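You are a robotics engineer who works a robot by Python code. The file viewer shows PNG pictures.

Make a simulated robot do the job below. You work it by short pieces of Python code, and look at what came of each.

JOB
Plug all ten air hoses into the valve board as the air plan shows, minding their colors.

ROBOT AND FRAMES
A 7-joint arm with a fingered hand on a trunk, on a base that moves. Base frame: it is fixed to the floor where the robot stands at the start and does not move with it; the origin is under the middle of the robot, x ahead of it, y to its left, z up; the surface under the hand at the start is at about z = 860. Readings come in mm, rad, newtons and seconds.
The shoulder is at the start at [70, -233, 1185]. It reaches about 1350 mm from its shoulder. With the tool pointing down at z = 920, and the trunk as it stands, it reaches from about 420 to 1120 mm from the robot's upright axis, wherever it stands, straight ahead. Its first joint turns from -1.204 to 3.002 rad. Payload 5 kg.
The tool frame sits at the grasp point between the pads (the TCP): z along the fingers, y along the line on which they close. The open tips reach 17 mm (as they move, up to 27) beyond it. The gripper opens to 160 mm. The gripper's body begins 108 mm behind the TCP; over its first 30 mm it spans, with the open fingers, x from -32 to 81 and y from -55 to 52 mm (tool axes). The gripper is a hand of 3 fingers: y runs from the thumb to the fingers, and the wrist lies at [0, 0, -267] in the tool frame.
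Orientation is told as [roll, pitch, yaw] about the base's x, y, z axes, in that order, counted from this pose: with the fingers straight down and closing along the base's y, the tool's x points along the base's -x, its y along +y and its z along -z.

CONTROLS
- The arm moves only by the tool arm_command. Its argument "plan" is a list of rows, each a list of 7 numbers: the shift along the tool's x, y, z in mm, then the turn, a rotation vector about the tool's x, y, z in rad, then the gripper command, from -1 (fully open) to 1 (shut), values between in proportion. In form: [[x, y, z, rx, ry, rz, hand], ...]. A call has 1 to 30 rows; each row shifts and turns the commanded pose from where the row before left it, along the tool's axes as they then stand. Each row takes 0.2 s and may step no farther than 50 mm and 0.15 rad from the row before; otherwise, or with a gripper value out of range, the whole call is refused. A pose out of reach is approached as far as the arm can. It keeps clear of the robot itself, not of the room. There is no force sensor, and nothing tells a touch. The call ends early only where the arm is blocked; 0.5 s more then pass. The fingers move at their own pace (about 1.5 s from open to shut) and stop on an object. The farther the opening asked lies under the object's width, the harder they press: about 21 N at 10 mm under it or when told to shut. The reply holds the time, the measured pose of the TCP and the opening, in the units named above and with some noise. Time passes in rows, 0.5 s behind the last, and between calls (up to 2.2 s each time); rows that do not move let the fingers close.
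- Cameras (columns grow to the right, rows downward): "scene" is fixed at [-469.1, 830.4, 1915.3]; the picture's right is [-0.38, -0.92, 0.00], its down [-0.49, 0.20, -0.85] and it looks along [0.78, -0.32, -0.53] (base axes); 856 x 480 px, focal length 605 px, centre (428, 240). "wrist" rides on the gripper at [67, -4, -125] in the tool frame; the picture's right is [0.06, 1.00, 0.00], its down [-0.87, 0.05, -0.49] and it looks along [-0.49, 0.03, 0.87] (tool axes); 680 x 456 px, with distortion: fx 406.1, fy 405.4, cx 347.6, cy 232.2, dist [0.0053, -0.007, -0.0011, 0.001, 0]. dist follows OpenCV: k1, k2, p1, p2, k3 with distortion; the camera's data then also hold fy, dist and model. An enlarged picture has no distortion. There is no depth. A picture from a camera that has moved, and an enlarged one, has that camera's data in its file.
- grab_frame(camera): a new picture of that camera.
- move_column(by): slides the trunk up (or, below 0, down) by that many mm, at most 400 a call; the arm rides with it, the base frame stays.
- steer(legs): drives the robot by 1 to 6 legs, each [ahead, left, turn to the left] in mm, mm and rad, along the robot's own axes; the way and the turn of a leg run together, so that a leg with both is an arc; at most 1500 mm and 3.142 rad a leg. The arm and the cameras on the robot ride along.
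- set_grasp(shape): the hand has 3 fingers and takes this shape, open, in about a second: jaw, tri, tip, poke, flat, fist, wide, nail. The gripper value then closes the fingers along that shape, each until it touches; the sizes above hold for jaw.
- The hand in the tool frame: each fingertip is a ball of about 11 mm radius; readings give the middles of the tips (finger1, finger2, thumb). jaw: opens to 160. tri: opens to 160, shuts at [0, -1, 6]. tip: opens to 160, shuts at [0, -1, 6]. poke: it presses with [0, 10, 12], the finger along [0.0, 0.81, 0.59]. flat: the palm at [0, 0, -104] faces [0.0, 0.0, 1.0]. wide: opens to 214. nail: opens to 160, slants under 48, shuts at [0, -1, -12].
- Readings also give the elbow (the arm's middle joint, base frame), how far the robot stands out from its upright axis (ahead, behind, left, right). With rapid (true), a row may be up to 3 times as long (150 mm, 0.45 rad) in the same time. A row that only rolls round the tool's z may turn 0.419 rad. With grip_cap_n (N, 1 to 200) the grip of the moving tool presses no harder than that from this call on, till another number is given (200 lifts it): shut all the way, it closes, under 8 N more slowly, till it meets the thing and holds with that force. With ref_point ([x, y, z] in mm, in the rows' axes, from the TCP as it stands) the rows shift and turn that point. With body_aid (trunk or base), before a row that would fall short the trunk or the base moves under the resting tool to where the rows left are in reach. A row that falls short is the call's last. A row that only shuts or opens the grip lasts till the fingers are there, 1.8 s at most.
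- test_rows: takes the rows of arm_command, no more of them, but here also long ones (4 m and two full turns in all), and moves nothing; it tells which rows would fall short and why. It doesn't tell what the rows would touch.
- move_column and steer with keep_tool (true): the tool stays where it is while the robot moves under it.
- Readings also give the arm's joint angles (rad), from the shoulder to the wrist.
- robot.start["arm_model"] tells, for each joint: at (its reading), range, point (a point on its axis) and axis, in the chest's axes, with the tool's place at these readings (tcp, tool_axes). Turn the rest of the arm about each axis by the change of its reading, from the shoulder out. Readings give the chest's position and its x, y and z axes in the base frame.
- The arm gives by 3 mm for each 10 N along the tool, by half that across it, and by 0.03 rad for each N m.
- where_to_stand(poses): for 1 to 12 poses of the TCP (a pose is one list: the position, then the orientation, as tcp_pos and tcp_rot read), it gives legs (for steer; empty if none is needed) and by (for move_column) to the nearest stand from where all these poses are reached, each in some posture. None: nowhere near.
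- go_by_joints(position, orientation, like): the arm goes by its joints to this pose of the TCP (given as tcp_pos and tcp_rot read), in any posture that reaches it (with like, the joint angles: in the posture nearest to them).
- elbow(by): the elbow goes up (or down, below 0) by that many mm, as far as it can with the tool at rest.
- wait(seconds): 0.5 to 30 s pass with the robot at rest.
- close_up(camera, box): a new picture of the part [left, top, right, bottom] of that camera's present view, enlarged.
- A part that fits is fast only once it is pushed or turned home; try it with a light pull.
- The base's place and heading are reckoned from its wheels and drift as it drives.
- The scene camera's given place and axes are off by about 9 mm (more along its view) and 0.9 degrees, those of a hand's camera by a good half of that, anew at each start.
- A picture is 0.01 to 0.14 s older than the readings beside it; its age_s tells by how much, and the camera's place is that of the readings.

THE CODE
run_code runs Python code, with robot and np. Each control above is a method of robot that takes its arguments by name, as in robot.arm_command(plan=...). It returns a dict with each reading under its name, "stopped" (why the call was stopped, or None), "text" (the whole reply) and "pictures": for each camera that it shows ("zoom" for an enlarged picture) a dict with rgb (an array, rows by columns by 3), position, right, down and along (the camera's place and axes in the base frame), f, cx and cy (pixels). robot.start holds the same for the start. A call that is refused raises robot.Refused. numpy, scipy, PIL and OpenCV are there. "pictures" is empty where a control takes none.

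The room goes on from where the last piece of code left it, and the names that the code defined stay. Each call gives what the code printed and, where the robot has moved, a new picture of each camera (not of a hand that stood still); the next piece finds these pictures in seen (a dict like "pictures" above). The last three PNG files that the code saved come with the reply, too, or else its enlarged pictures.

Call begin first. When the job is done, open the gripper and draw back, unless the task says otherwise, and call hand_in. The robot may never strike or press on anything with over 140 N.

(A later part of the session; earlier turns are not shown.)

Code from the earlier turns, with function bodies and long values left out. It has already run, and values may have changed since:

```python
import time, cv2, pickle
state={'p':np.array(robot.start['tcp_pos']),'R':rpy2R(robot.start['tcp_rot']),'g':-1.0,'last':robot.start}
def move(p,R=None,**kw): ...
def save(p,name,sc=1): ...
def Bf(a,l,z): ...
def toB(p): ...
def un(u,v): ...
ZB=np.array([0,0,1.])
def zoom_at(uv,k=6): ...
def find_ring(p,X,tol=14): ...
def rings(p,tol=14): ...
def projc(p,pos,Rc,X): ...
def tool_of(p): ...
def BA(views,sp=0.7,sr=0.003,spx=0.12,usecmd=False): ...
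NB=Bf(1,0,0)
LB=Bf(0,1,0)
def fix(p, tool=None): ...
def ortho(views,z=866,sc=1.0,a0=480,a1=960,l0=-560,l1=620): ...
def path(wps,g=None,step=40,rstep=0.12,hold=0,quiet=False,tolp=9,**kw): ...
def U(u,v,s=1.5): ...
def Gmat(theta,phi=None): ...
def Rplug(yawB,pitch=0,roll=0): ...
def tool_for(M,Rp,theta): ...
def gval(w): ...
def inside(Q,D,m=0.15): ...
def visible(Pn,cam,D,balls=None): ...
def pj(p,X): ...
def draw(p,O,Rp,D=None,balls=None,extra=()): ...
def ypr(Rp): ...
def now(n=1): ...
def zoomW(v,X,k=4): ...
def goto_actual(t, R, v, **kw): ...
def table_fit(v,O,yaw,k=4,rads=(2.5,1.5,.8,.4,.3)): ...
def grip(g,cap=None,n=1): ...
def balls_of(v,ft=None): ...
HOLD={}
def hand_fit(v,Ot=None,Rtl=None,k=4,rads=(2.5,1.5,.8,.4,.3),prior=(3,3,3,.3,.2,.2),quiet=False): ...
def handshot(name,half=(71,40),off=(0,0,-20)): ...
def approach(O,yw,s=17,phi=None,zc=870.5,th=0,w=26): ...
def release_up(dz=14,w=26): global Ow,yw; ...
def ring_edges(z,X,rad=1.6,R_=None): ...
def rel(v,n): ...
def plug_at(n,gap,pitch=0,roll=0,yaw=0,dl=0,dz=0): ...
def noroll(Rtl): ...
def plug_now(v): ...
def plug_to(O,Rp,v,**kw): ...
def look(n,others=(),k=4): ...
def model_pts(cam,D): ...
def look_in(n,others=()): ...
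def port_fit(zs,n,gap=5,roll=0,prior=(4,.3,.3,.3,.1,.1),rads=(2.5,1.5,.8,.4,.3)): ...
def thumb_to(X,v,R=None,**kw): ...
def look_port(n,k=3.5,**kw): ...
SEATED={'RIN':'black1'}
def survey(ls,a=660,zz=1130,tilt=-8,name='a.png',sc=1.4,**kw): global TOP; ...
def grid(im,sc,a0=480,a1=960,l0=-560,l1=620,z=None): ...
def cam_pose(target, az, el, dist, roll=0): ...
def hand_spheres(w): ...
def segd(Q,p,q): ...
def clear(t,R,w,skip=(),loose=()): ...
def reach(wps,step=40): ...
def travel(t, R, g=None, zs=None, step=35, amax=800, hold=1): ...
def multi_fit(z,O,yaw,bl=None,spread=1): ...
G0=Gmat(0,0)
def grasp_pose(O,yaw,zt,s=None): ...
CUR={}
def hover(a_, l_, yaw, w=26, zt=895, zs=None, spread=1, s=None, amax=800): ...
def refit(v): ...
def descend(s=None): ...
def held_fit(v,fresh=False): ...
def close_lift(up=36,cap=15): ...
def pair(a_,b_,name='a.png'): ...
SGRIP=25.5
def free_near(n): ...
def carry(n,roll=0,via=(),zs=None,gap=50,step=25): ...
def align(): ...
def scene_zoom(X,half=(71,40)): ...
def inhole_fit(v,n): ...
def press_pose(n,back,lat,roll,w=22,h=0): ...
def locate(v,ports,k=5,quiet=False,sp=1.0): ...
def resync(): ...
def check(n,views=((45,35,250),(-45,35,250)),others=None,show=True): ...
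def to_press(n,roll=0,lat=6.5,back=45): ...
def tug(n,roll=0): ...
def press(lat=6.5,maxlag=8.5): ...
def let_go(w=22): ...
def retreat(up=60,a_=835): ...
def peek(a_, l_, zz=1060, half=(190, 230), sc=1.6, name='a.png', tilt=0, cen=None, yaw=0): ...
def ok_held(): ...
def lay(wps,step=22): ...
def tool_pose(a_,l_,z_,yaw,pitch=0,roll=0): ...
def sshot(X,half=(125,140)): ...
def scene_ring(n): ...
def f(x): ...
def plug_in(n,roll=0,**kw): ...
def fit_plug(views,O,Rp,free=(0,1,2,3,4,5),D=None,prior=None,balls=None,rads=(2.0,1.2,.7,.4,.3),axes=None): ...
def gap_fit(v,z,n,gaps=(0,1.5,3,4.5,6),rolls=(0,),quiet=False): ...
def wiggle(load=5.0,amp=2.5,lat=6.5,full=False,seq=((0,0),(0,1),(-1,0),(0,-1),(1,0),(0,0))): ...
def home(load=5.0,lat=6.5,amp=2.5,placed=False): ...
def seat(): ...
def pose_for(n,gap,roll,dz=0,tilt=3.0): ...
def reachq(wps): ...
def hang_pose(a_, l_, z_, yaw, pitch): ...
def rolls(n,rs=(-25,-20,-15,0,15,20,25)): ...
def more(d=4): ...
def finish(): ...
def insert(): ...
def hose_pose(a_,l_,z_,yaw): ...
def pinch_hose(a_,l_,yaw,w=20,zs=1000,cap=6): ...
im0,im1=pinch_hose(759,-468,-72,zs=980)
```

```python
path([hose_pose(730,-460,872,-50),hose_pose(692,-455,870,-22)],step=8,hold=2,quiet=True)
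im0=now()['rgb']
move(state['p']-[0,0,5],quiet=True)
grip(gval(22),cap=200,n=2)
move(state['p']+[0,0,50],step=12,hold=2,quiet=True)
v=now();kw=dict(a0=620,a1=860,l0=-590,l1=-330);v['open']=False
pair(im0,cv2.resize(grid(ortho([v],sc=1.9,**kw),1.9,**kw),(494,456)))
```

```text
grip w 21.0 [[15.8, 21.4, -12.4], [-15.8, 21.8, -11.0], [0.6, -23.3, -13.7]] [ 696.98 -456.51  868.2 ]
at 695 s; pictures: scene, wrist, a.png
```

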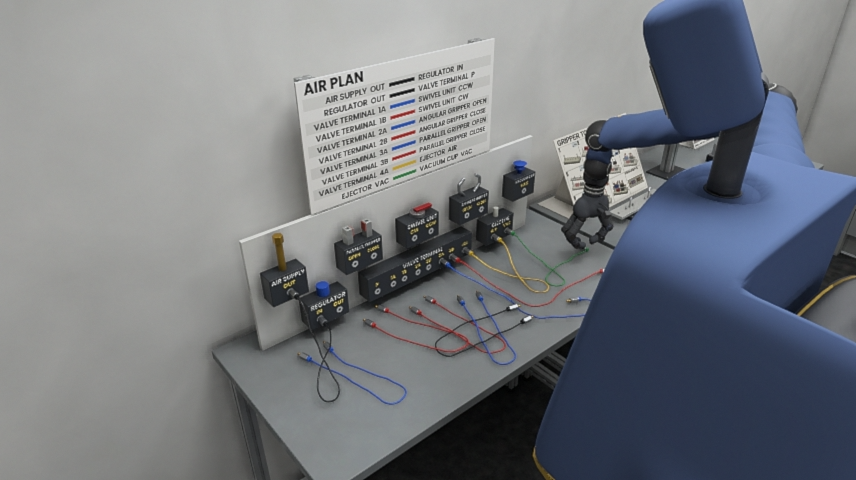

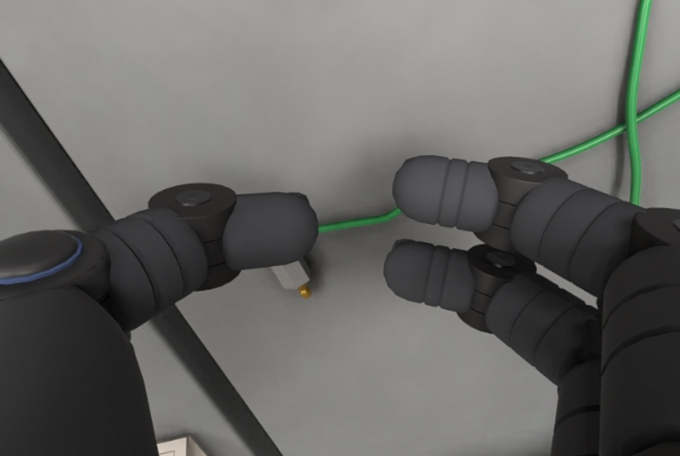

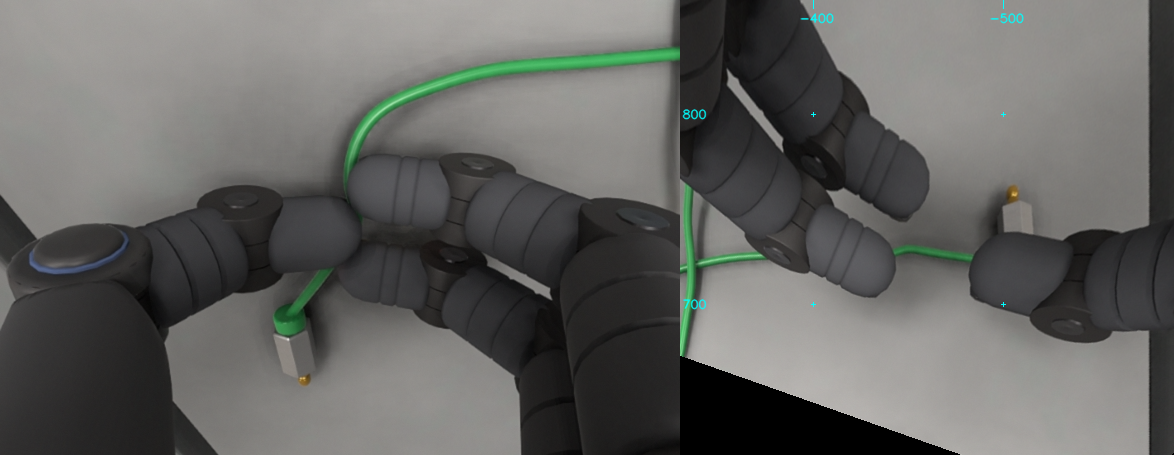

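```python
move(*hose_pose(727,-458,915,-60),quiet=True)
im0,im1=pinch_hose(727,-458,-92)
path([hose_pose(735,-400,872,-95)],step=8,hold=2,quiet=True)
im2=now()['rgb']
move(state['p']-[0,0,5],quiet=True)
grip(gval(22),cap=200,n=2)
move(state['p']+[0,0,50],step=12,hold=2,quiet=True)
v=now();kw=dict(a0=620,a1=860,l0=-590,l1=-330);v['open']=False
pair(im2,cv2.resize(grid(ortho([v],sc=1.9,**kw),1.9,**kw),(494,456)))
```

```text
grip w 19.6 [[14.9, 21.1, -12.7], [-15.1, 22.3, -11.3], [-0.2, -22.9, -12.7]] [ 738.26 -402.79  870.3 ]
at 709 s; pictures: scene, wrist, a.png
```

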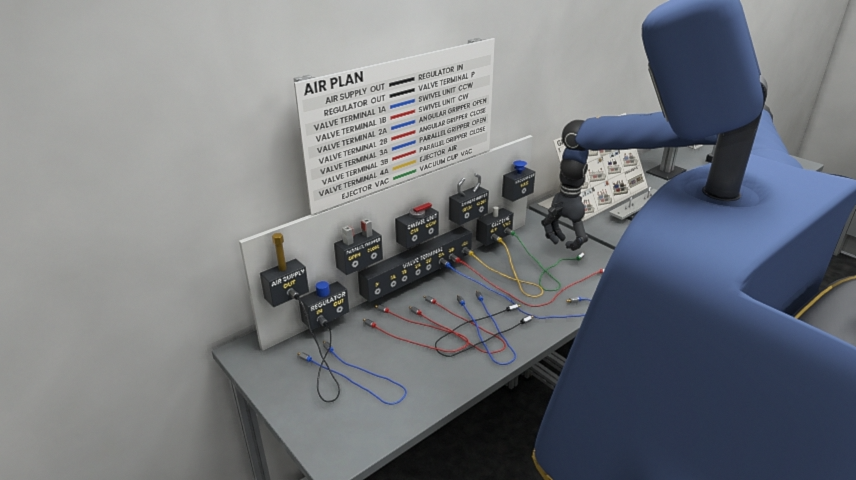

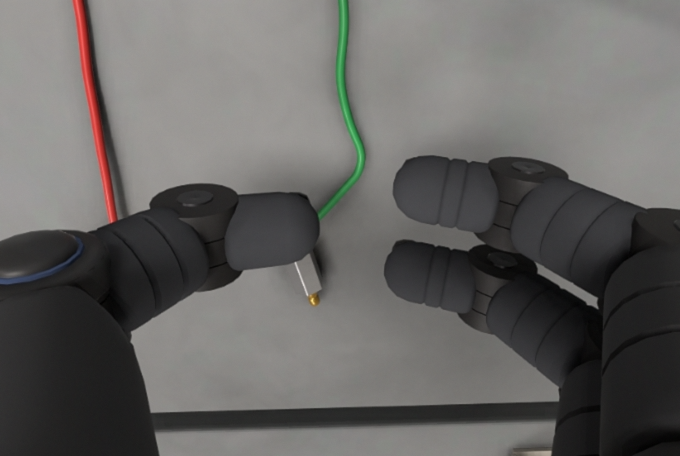

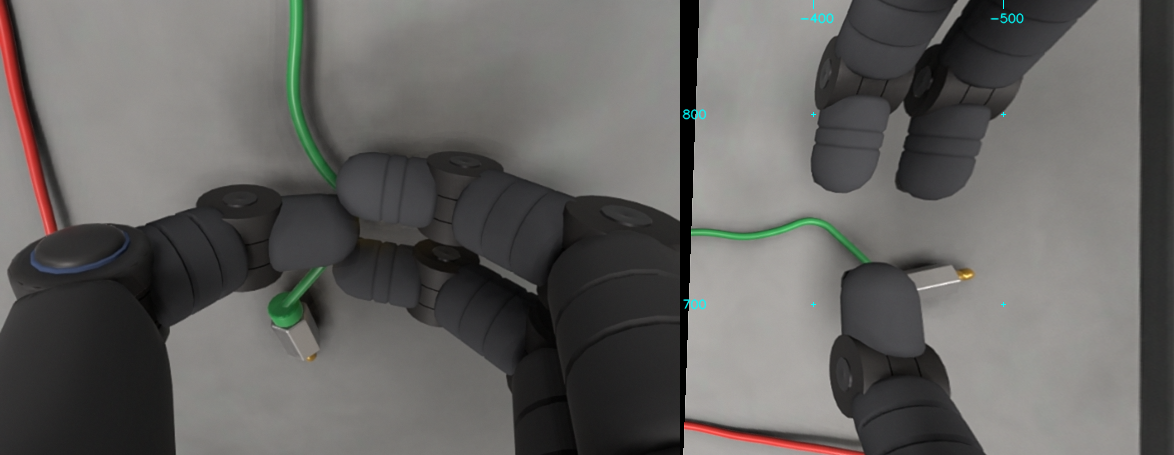

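```python
im=hover(715,-474,-78,w=30,spread=1.2)
if CUR['q']['inl']>.6 and CUR['q']['n']>100:
    im0=descend();im1=close_lift();pair(im0,im1);print(ok_held())
else: save(im,'a.png')
```

```text
clear at grasp {'blocks': 136.3}
plug [ 714.91 -471.32  867.4 ] [-77.94  -0.1    1.06] {'n': 123, 'med': 0.068, 'inl': 0.7}
down: O in tool [-25.67  -1.91  -7.6 ] tcp z 859.8 {'n': 132, 'med': 0.099, 'inl': 0.58}
STOPPED [ 711.67 -444.19  860.2 ] [ 705.25 -444.03  852.47] time_s: 714.0
tcp_pos: [811.0, -214.6, 860.2]
tcp_rot: [0.005, -0.004, -1.07]
width: 29.7
shape: nail
fingertips: [[14.5, 25.3, -13.1], [-15.0, 26.0, -12.1], [0.1, -26.7, -12.4]]
joint angles: [1.388, 1.183, -1.803, 1.379, -1.155, -0.003, 1.581]
elbow: [444.0, -366.4, 1395.3]
joints allow a turn about the tool's z of: [1.396, -4.712]
trunk travel left (down, up): [-837.0, 103.0]
robot x, y, heading: [-75.4, 245.0, 0.302]
stands out: [797.0, 280.0, 280.0, 828.0]
chest position: [-68.0, 237.6, 1448.8]
chest axes: [[0.9538, 0.3005, -0.0032], [-0.3005, 0.9538, 0.0056], [0.0047, -0.0044, 1.0]]
Traceback (most recent call last):
  File "code46", line 78, in descend
    t,R=grasp_pose(CUR['O'],CUR['yaw'],max(858.3,v['t'][2]-1.5),s);goto_actual(t,R,v,step=4,hold=2,quiet=True)
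                                                                   ~~~~~~~~~~~^^^^^^^^^^^^^^^^^^^^^^^^^^^^^^^^
  File "code20", line 14, in goto_actual
    return move(state['p']+(t-v['t']),R@v['R'].T@state['R'],**kw)
  File "code3", line 35, in move
    def move(p,R=None,**kw): return path([(p,R)],**kw)
                                    ~~~~^^^^^^^^^^^^^^
  File "code14", line 19, in path
    raise RuntimeError('stopped')
RuntimeError: stopped
at 714 s; pictures: scene, wrist, 1367_zoom.png, 1370_zoom.png, 1373_zoom.png
```

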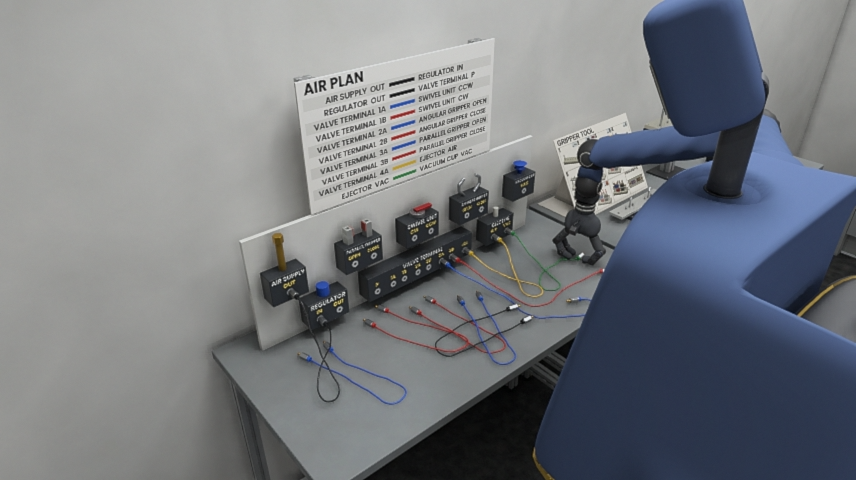

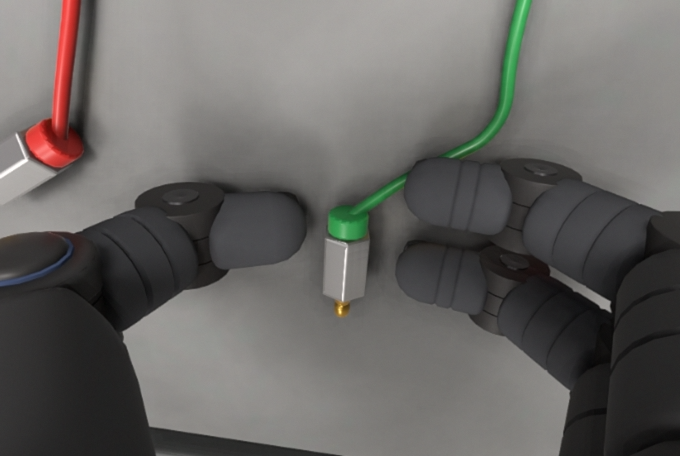

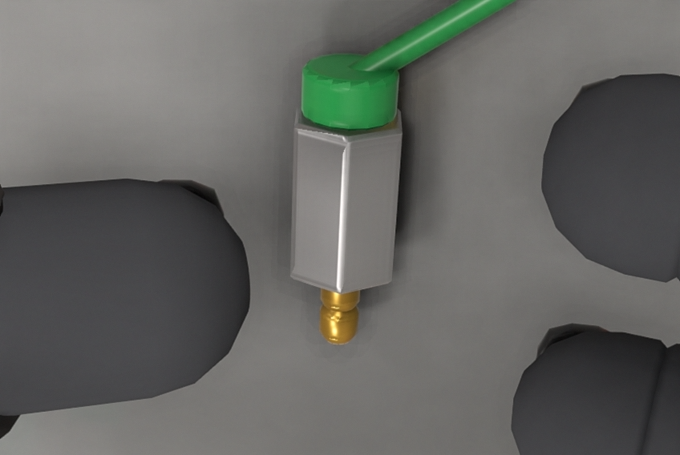

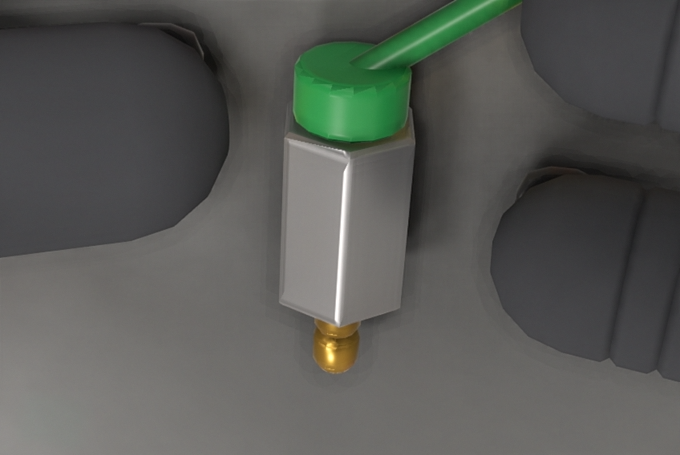

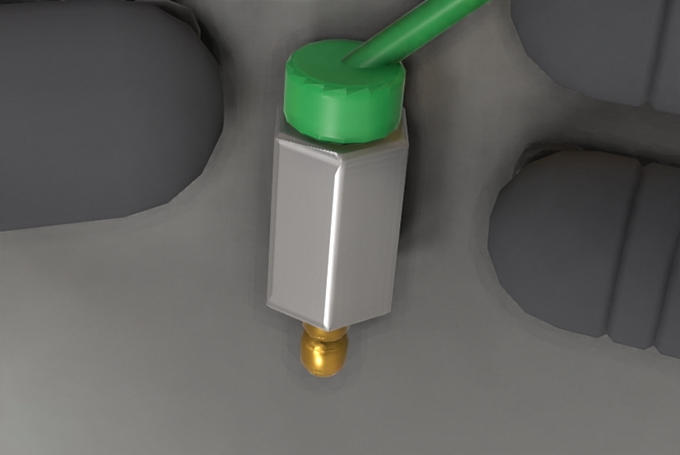

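```python
state['p']=Bf(705.25,-444.03,852.47)
move(state['p']+[0,0,14],step=7,hold=1,quiet=True,tolp=14)
grip(gval(46),n=2)
v=now();refit(v);goto_actual(*grasp_pose(CUR['O'],CUR['yaw'],860),v,step=4,hold=2,quiet=True,tolp=14)
im0=now()['rgb']
for w in (38,30,23): grip(gval(w),n=1)
v=now();im1=refit(v);print(v['R'].T@(CUR['O']-v['t']),toB(v['t']),CUR['q'])
pair(im0,im1)
```

```text
grip w 47.3 [[15.0, 32.6, -10.4], [-14.9, 32.9, -12.0], [0.3, -35.1, -13.5]] [ 707.56 -444.28  870.3 ]
grip w 38.9 [[14.9, 30.3, -11.6], [-15.4, 30.3, -11.9], [0.3, -31.0, -12.9]] [ 712.7  -444.93  859.3 ]
grip w 29.5 [[15.3, 24.7, -11.5], [-14.7, 25.7, -11.8], [0.1, -27.4, -12.6]] [ 712.73 -444.83  859.4 ]
grip w 21.3 [[14.9, 20.4, -11.3], [-14.9, 20.5, -12.4], [0.3, -22.3, -13.7]] [ 712.7  -444.93  859.4 ]
[-26.96  -3.4   -7.81] [ 712.69 -445.4   859.29] {'n': 128, 'med': 0.113, 'inl': 0.61}
at 720 s; pictures: scene, wrist, a.png
```

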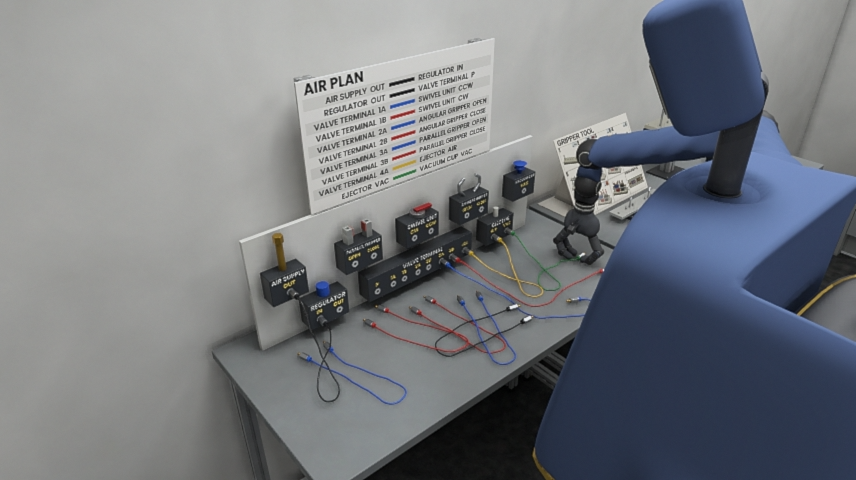

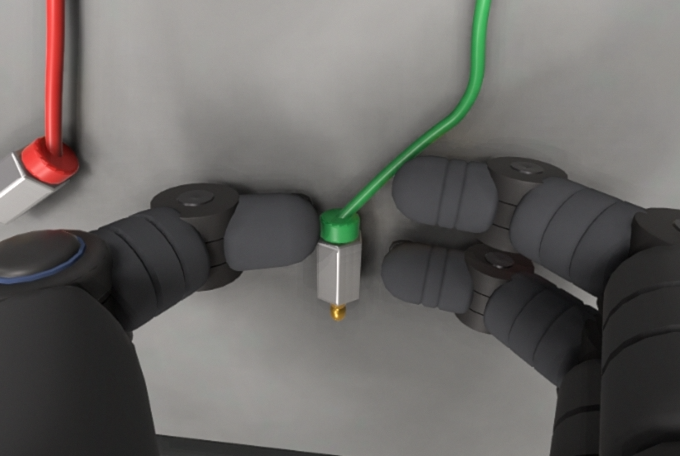

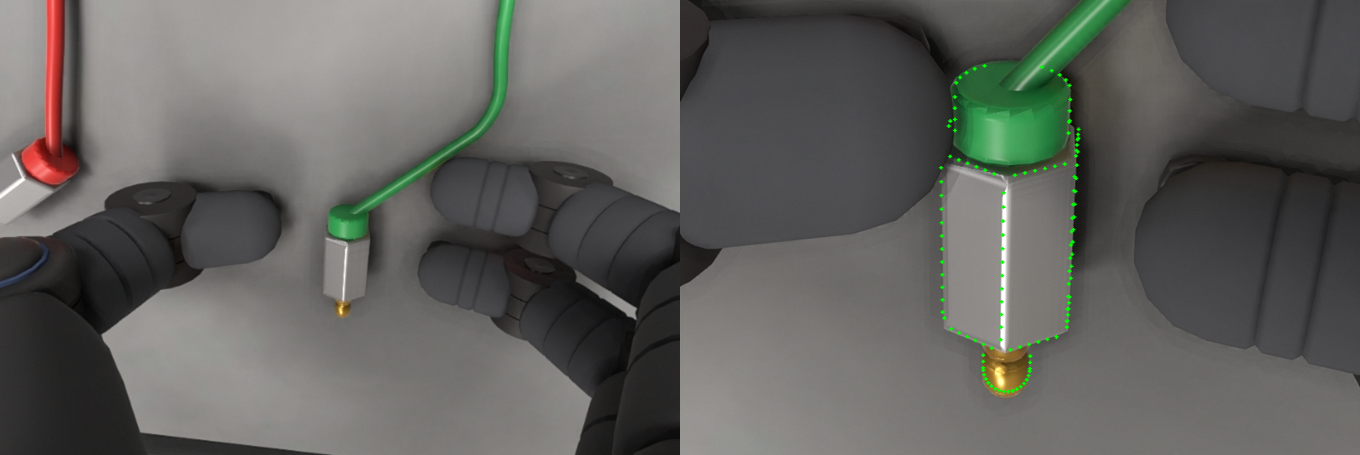

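```python
goto_actual(*grasp_pose(CUR['O'],CUR['yaw'],858.4),v,step=4,hold=2,quiet=True,tolp=14)
v=now();im0=refit(v);Ot=v['R'].T@(CUR['O']-v['t']);print(Ot,toB(v['t']),toB(state['p']-v['t']));HOLD.update(O=Ot,R=v['R'].T@CUR['Rp'])
import functools
_path=path
def path(wps,g=None,step=40,rstep=0.12,hold=0,quiet=False,tolp=13,**kw):
    return _path(wps,g=g,step=step,rstep=rstep,hold=hold,quiet=quiet,tolp=tolp,**kw)
im1=close_lift();pair(im0,im1);print(ok_held())
```

```text
[-25.02  -1.52  -8.55] [ 710.82 -447.07  858.67] [-4.69  1.44 -3.66]
held O [-25.89   0.16  -3.61] phi 5.5 lean 0.7 {'n': 18, 'med': 0.062, 'inl': 0.67} w 0.0
[[15.1, 2.5, -12.3], [-14.8, 10.4, -11.2], [0.4, -15.4, -13.2]]
False
at 725 s; pictures: scene, wrist, a.png
```

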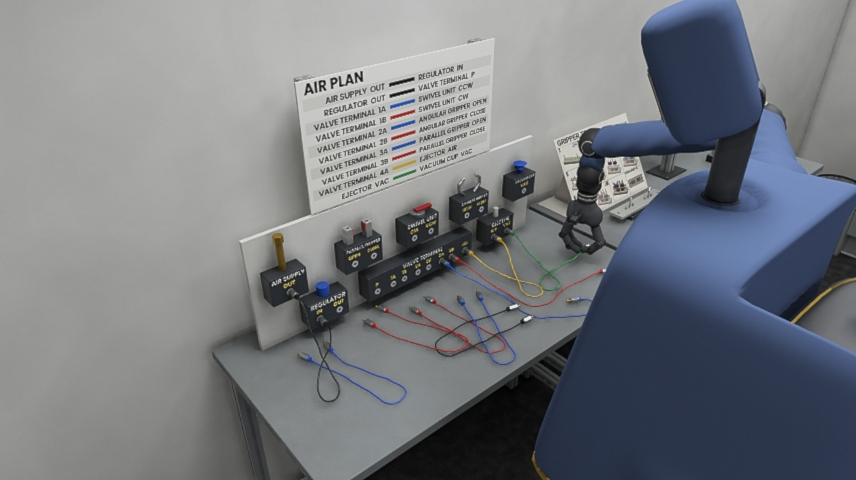

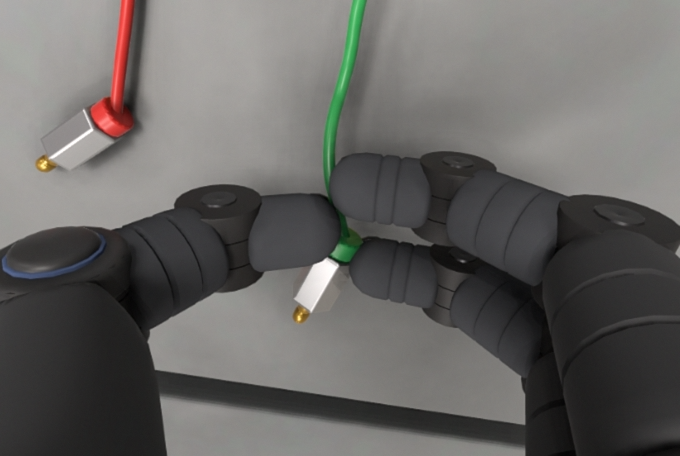

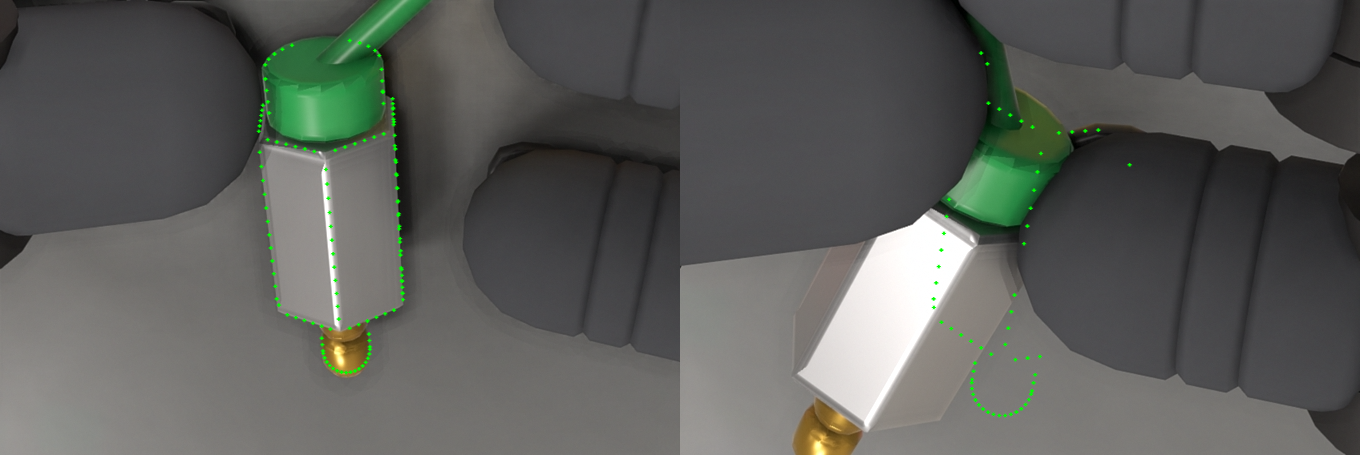

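```python
def put_down(dz=None,w=24):
    v=now();t=v['t'].copy();t[2]=864;goto_actual(t,v['R'],v,step=8,hold=1,quiet=True)
    r=robot.arm_command(plan=[[0,0,0,0,0,0,gval(w)]]*2,grip_cap_n=200);state.update(g=gval(w),last=r)
    move(state['p']+[0,0,45],step=12,hold=1,quiet=True)
path([hose_pose(712,-455,880,-60)],step=8,quiet=True);put_down()
im=hover(714,-488,-85,w=24,spread=1.6);save(im,'a.png')
```

```text
clear at grasp {'blocks': 143.3}
plug [ 711.94 -486.57  867.4 ] [-63.75  -0.6  -31.83] {'n': 85, 'med': 0.131, 'inl': 0.58}
at 731 s; pictures: scene, wrist, a.png
```

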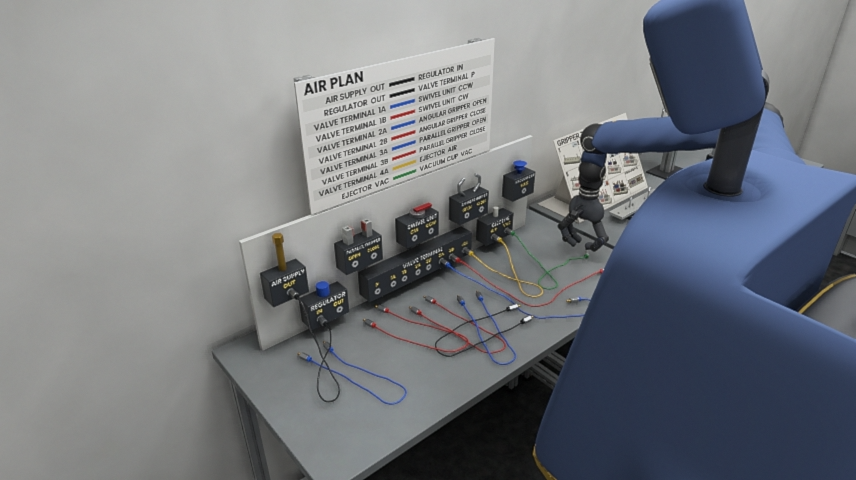

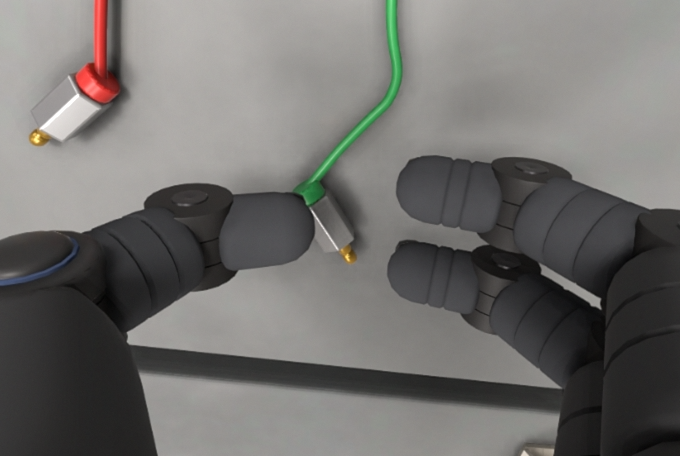

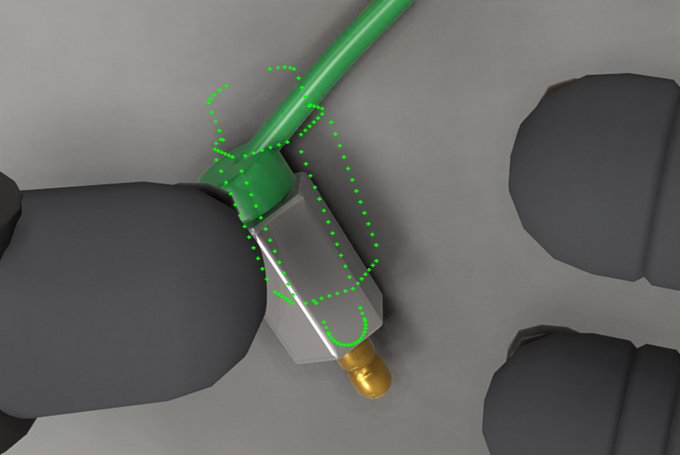

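```python
im=hover(711,-493,-57,w=46,spread=1)
print(CUR['q'])
if CUR['q']['inl']>.55 and CUR['q']['n']>100:
    goto_actual(*grasp_pose(CUR['O'],CUR['yaw'],866,23),CUR['v'],step=10,hold=2,quiet=True);v=now();refit(v)
    goto_actual(*grasp_pose(CUR['O'],CUR['yaw'],860,23),v,step=4,hold=2,quiet=True)
    for w in (38,30,22): grip(gval(w),n=1)
    v=now();refit(v);goto_actual(*grasp_pose(CUR['O'],CUR['yaw'],858.4,23),v,step=4,hold=2,quiet=True)
    v=now();im0=refit(v);Ot=v['R'].T@(CUR['O']-v['t']);print(Ot,toB(v['t']));HOLD.update(O=Ot,R=v['R'].T@CUR['Rp'])
    im1=close_lift(up=20);pair(im0,im1);print(ok_held())
else: save(im,'a.png')
```

```text
clear at grasp {'blocks': 153.7}
plug [ 714.3  -496.22  867.4 ] [-52.9    0.07   2.37] {'n': 133, 'med': 0.075, 'inl': 0.68}
{'n': 133, 'med': 0.075, 'inl': 0.68}
grip w 38.5 [[14.3, 30.1, -12.2], [-14.5, 28.9, -12.1], [0.1, -29.9, -13.6]] [ 700.32 -475.54  861.6 ]
grip w 28.7 [[15.2, 25.3, -12.2], [-14.7, 25.0, -11.7], [-0.3, -25.5, -13.1]] [ 700.14 -475.79  861.5 ]
grip w 22.7 [[14.5, 21.9, -12.5], [-15.2, 21.3, -12.2], [-0.6, -23.4, -14.4]] [ 700.23 -475.82  861.8 ]
[-21.69   0.13  -7.33] [ 699.46 -474.7   860.11]
held O [-19.35  -0.72  -3.17] phi 3.1 lean 10.2 {'n': 47, 'med': 0.125, 'inl': 0.55} w 5.8
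[[15.1, 11.3, -14.2], [-14.5, 12.4, -10.9], [0.9, -15.9, -13.1]]
False
at 744 s; pictures: scene, wrist, a.png
```

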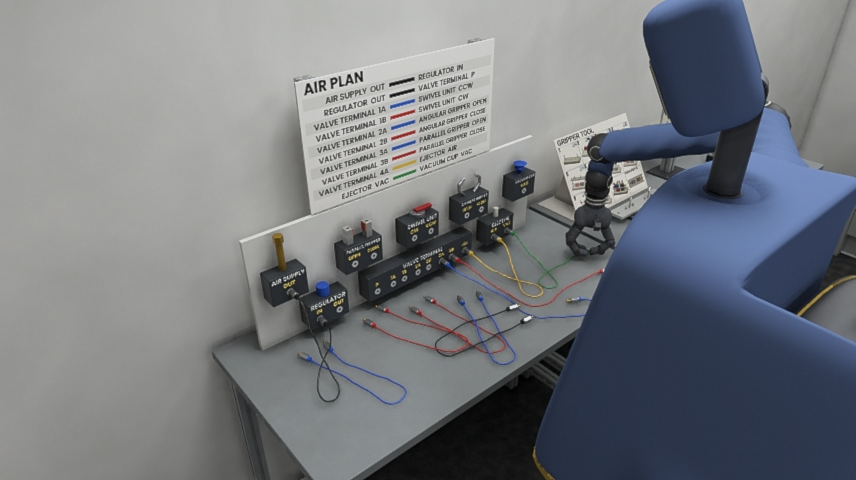

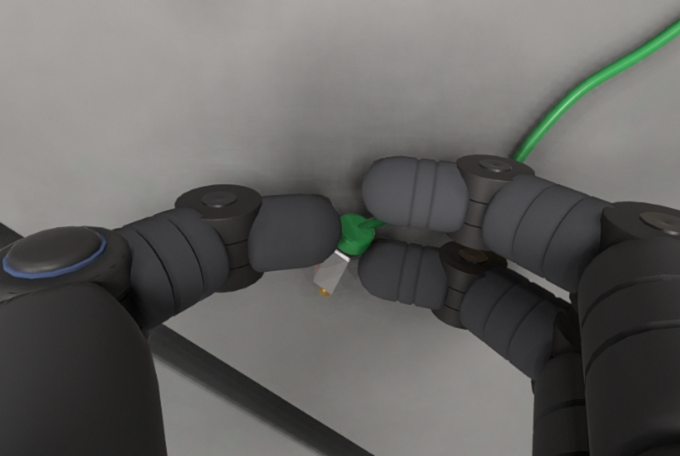

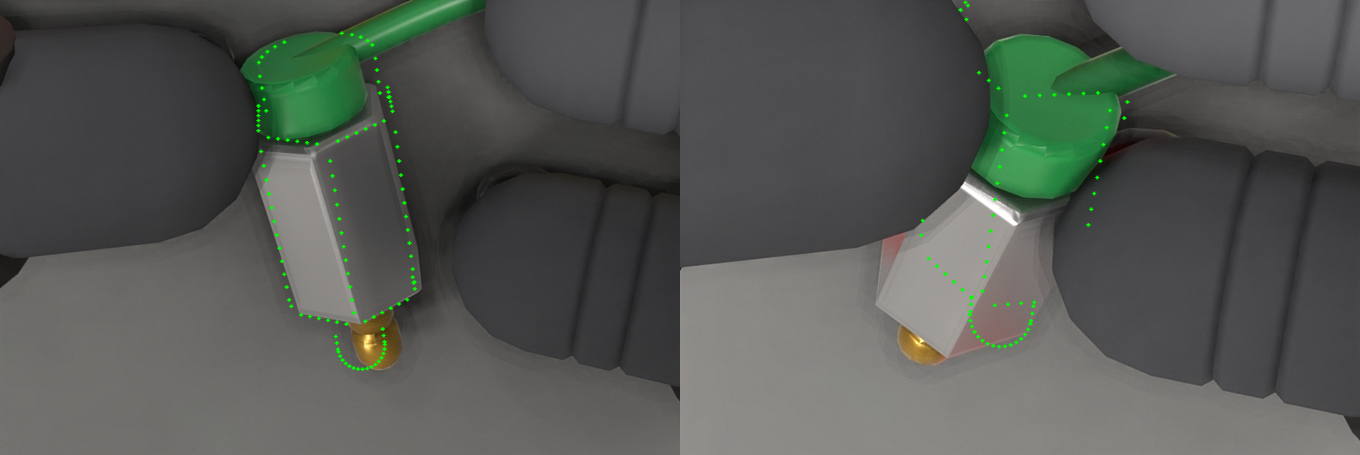

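```python
put_down(w=26)
im=hover(708,-495,-60,w=30,spread=1.6);save(im,'a.png')
```

```text
clear at grasp {'blocks': 160.6}
plug [ 713.88 -502.09  867.4 ] [-62.34  -0.     1.29] {'n': 122, 'med': 0.069, 'inl': 0.67}
at 749 s; pictures: scene, wrist, a.png
```

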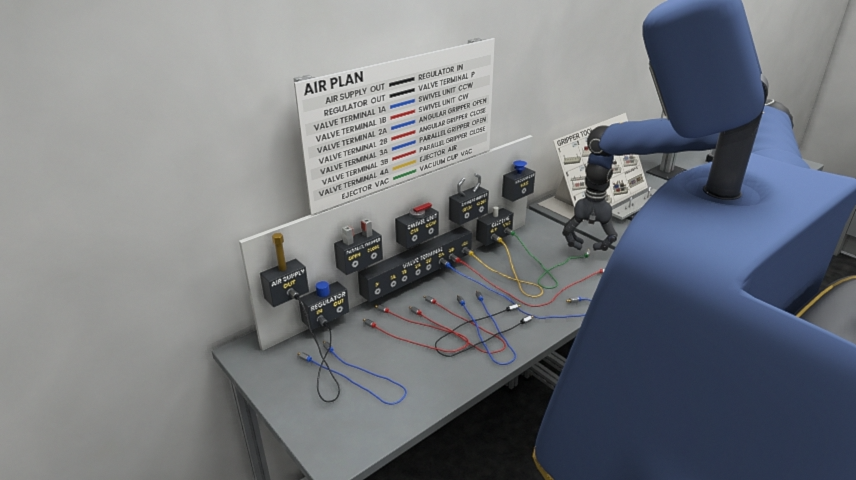

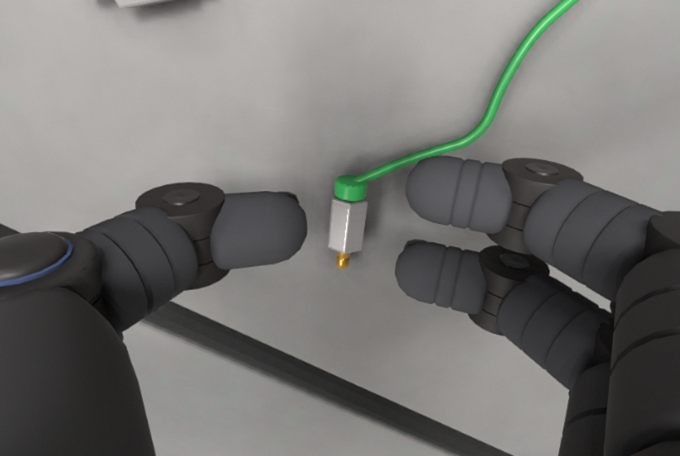

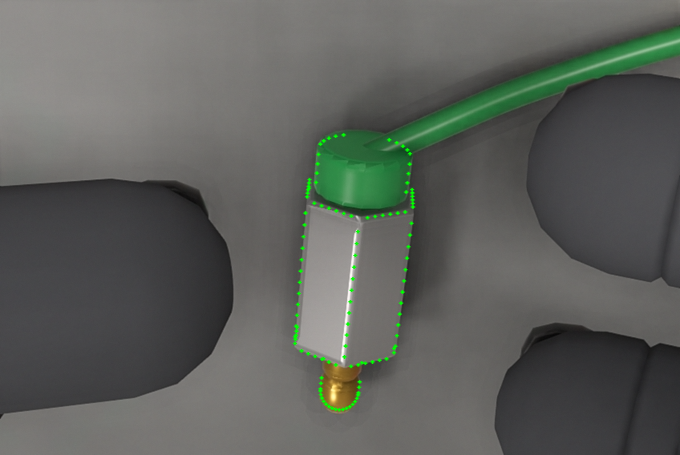

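```python
def swing(dyaw,w=18.5,zt=865.5,pitch=-14,piv=29):
    O,yaw=CUR['O'].copy(),CUR['yaw'];C=O-Rplug(yaw)[:,0]*piv
    def pose(y,z):
        R=Rplug(y,pitch)@G0.T;t=C+Rplug(y)@np.array([piv-24,1.0,0]);t[2]=z;return t,R
    grip(gval(w),n=2)
    v=now();goto_actual(*pose(yaw,885),v,step=10,hold=2,quiet=True)
    v=now();goto_actual(*pose(yaw,zt),v,step=6,hold=2,quiet=True)
    v=now();off=state['p']-v['t'];im0=v['rgb']
    wps=[(pose(y,zt)[0]+off,pose(y,zt)[1]) for y in np.linspace(yaw,yaw+dyaw,6)[1:]]
    if not reach(wps): raise RuntimeError('reach')
    path(wps,rstep=.1,hold=2,quiet=True);im1=now()['rgb']
    grip(gval(26),n=1);move(state['p']+[0,0,35],step=10,quiet=True)
    CUR.update(O=C+Rplug(yaw+dyaw)[:,0]*piv,yaw=yaw+dyaw);return im0,im1
im0,im1=swing(-78)
b=toB(CUR['O']);im=hover(b[0],b[1],CUR['yaw']+8,w=24,spread=1.5);pair(im1,im)
```

```text
grip w 18.7 [[15.0, 20.2, -11.2], [-14.6, 19.1, -12.0], [-0.7, -20.7, -12.8]] [ 700.47 -475.38  897.1 ]
grip w 24.7 [[14.8, 22.6, -12.5], [-15.2, 22.7, -12.2], [-0.2, -25.1, -13.1]] [ 696.95 -479.    865.  ]
clear at grasp {'blocks': 161.5}
plug [ 680.61 -497.88  867.4 ] [-127.73    0.34    3.05] {'n': 134, 'med': 0.113, 'inl': 0.63}
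at 759 s; pictures: scene, wrist, a.png
```

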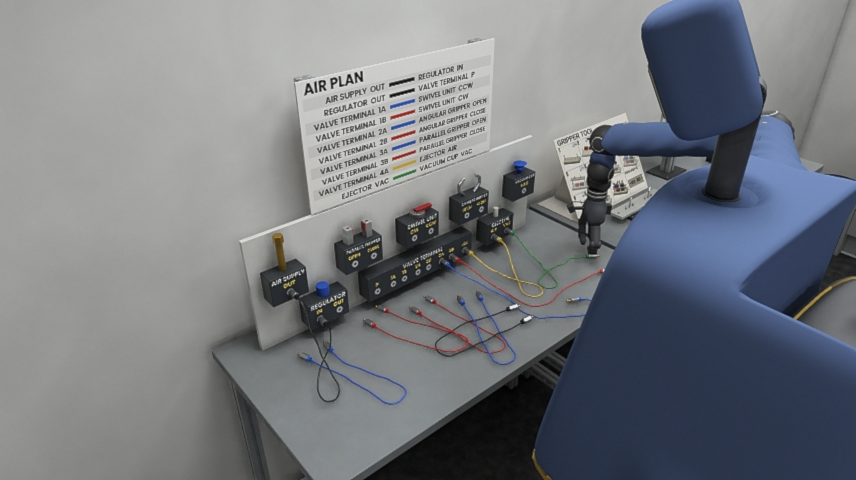

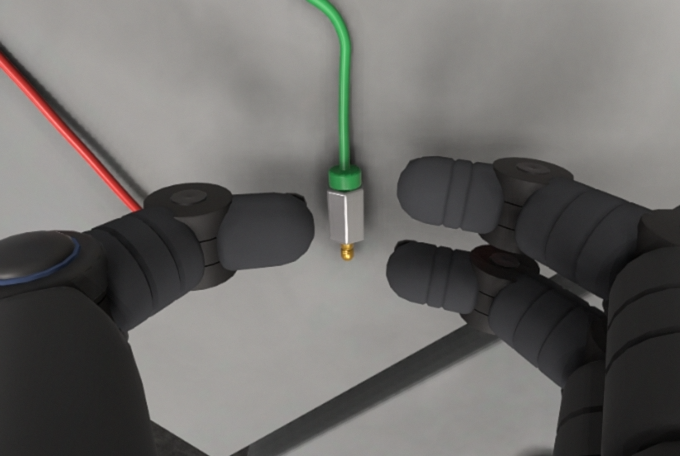

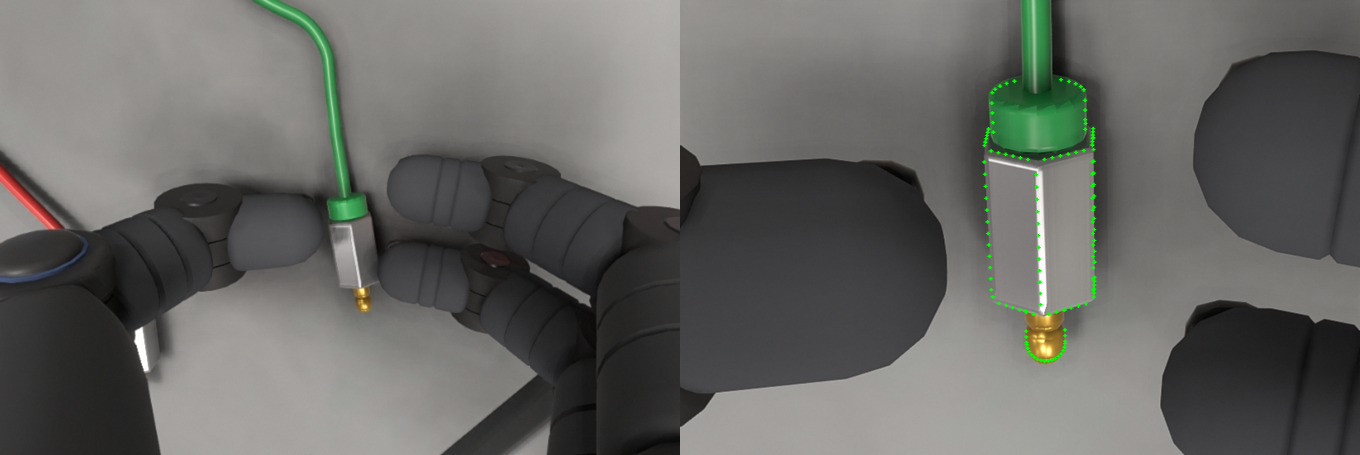

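```python
im0=descend();im1=close_lift();print(ok_held())
if ok_held():
    plug_in('VAC',roll=0,via=[tool_pose(700,-470,960,-90),tool_pose(740,-440,1020,-40)])
else: pair(im0,im1)
```

```text
down: O in tool [-26.37   0.01  -8.7 ] tcp z 858.7 {'n': 131, 'med': 0.121, 'inl': 0.55}
held O [-27.25  -3.51  -3.94] phi 4.0 lean -2.1 {'n': 33, 'med': 0.127, 'inl': 0.58} w 0.0
[[14.4, 1.3, -14.2], [-14.5, 13.6, -11.4], [-0.4, -13.2, -12.6]]
False
at 765 s; pictures: scene, wrist, a.png
```

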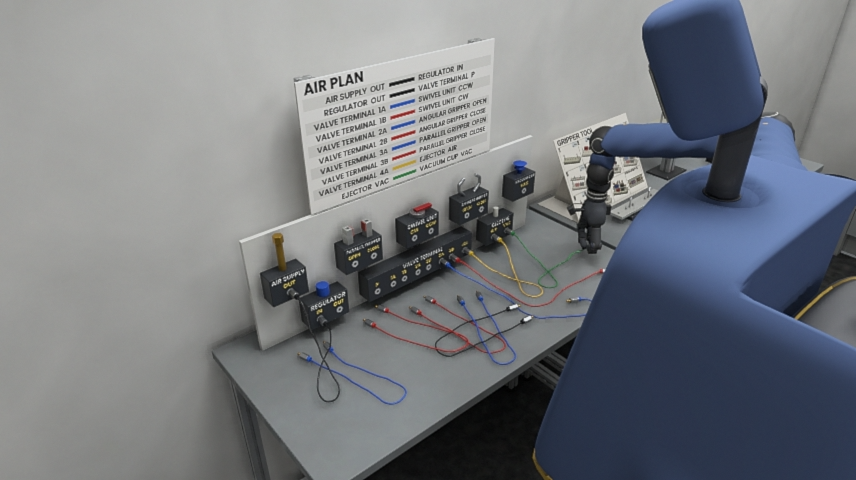

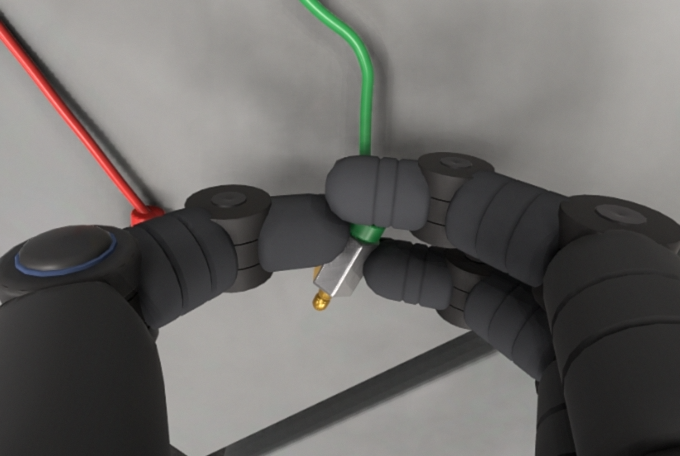

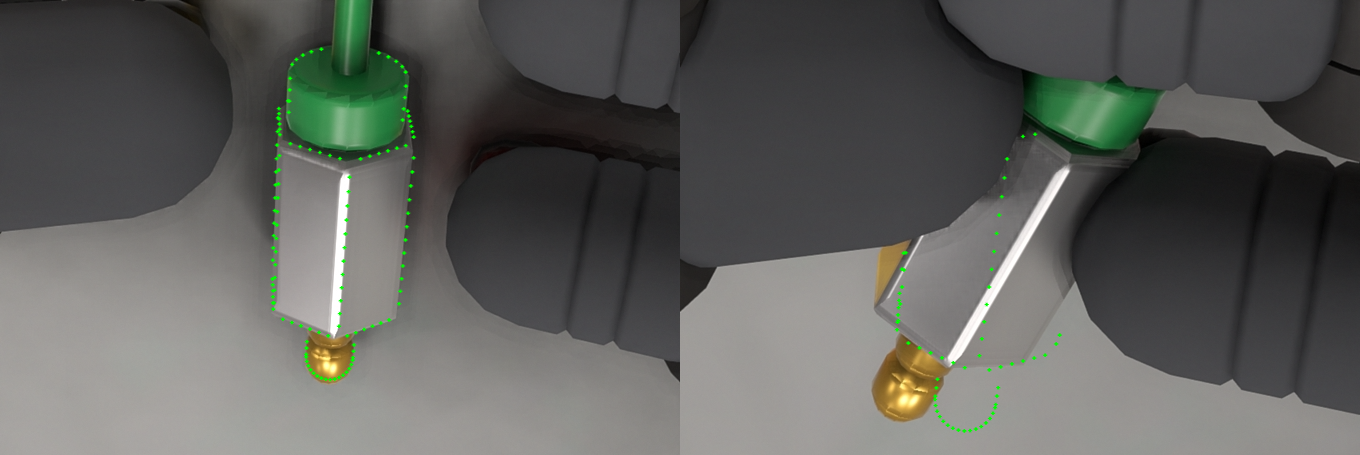

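```python
b=toB(state['p']);path([hose_pose(b[0],b[1],880,-108)],step=8,quiet=True);put_down()
im=hover(679,-498,-128,w=24,spread=1.5)
def descend(s=None,z=858.2):
    goto_actual(*grasp_pose(CUR['O'],CUR['yaw'],866,s),CUR['v'],step=10,hold=2,quiet=True)
    v=now();refit(v)
    goto_actual(*grasp_pose(CUR['O'],CUR['yaw'],z,s),v,step=4,hold=2,quiet=True)
    v=now();im=refit(v);Ot=v['R'].T@(CUR['O']-v['t']);print('down: O in tool',Ot,'tcp z %.1f'%v['t'][2],CUR['q'],'lag',toB(state['p']-v['t']))
    s_=SGRIP if s is None else s
    if abs(Ot[0]+s_)>1.2 or abs(Ot[1]+1)>1.8 or v['t'][2]>z+1.2:
        t,R=grasp_pose(CUR['O'],CUR['yaw'],max(z,v['t'][2]-1.5),s);goto_actual(t,R,v,step=4,hold=2,quiet=True)
        v=now();im=refit(v);Ot=v['R'].T@(CUR['O']-v['t']);print('down: O in tool',Ot,'tcp z %.1f'%v['t'][2],CUR['q'],'lag',toB(state['p']-v['t']))
    HOLD.update(O=Ot,R=v['R'].T@CUR['Rp']);print(state['last']['fingertips']);return im
save(im,'a.png')
```

```text
clear at grasp {'blocks': 166.1}
plug [ 682.91 -499.05  867.4 ] [-129.57   -0.09   -1.6 ] {'n': 134, 'med': 0.097, 'inl': 0.66}
at 771 s; pictures: scene, wrist, a.png
```

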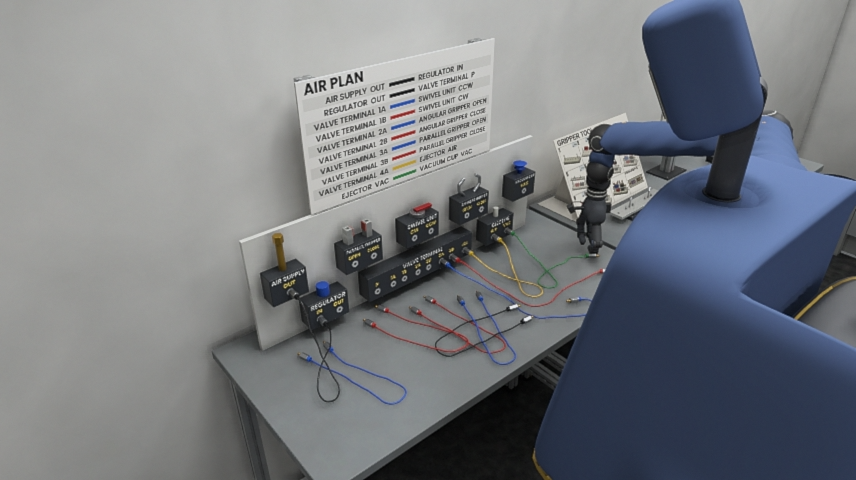

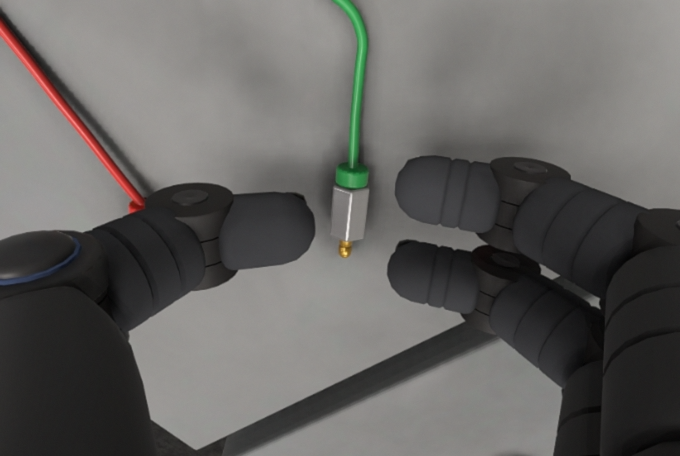

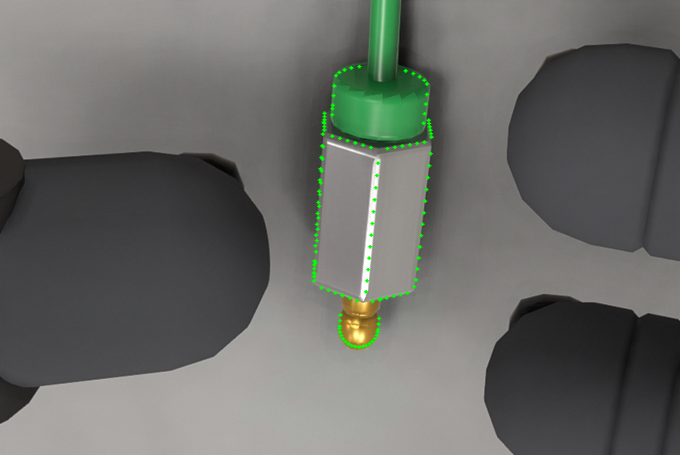

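```python
im0=descend()
v=CUR['v'];z=zoomW(v,CUR['O']-CUR['Rp'][:,0]*9,3)
O,Rp,D,q=fit_plug([z],CUR['O'],CUR['Rp'],prior=[5,5,3,.15,.02,.3],rads=(1.5,.8,.4,.3),balls=balls_of(v))
print('free z',v['R'].T@(O-v['t']),q,ypr(Rp))
im1=close_lift();print(ok_held());pair(im0,im1)
```

```text
down: O in tool [-24.29  -0.98  -8.86] tcp z 858.6 {'n': 131, 'med': 0.125, 'inl': 0.54} lag [-1.95  3.57 -2.76]
down: O in tool [-24.94  -1.78  -9.05] tcp z 858.4 {'n': 132, 'med': 0.127, 'inl': 0.56} lag [-1.93  3.29 -3.  ]
[[15.0, 21.9, -11.3], [-15.5, 22.4, -12.2], [-0.6, -24.6, -12.9]]
free z [-25.36  -1.77  -8.87] {'n': 131, 'med': 0.101, 'inl': 0.66} [-129.78    2.82   -3.89]
held O [-25.99  -3.12  -2.67] phi 2.0 lean 1.4 {'n': 31, 'med': 0.129, 'inl': 0.61} w 0.0
[[15.0, 0.0, -14.6], [-15.1, 14.8, -11.0], [-0.6, -13.4, -12.3]]
False
at 777 s; pictures: scene, wrist, a.png
```

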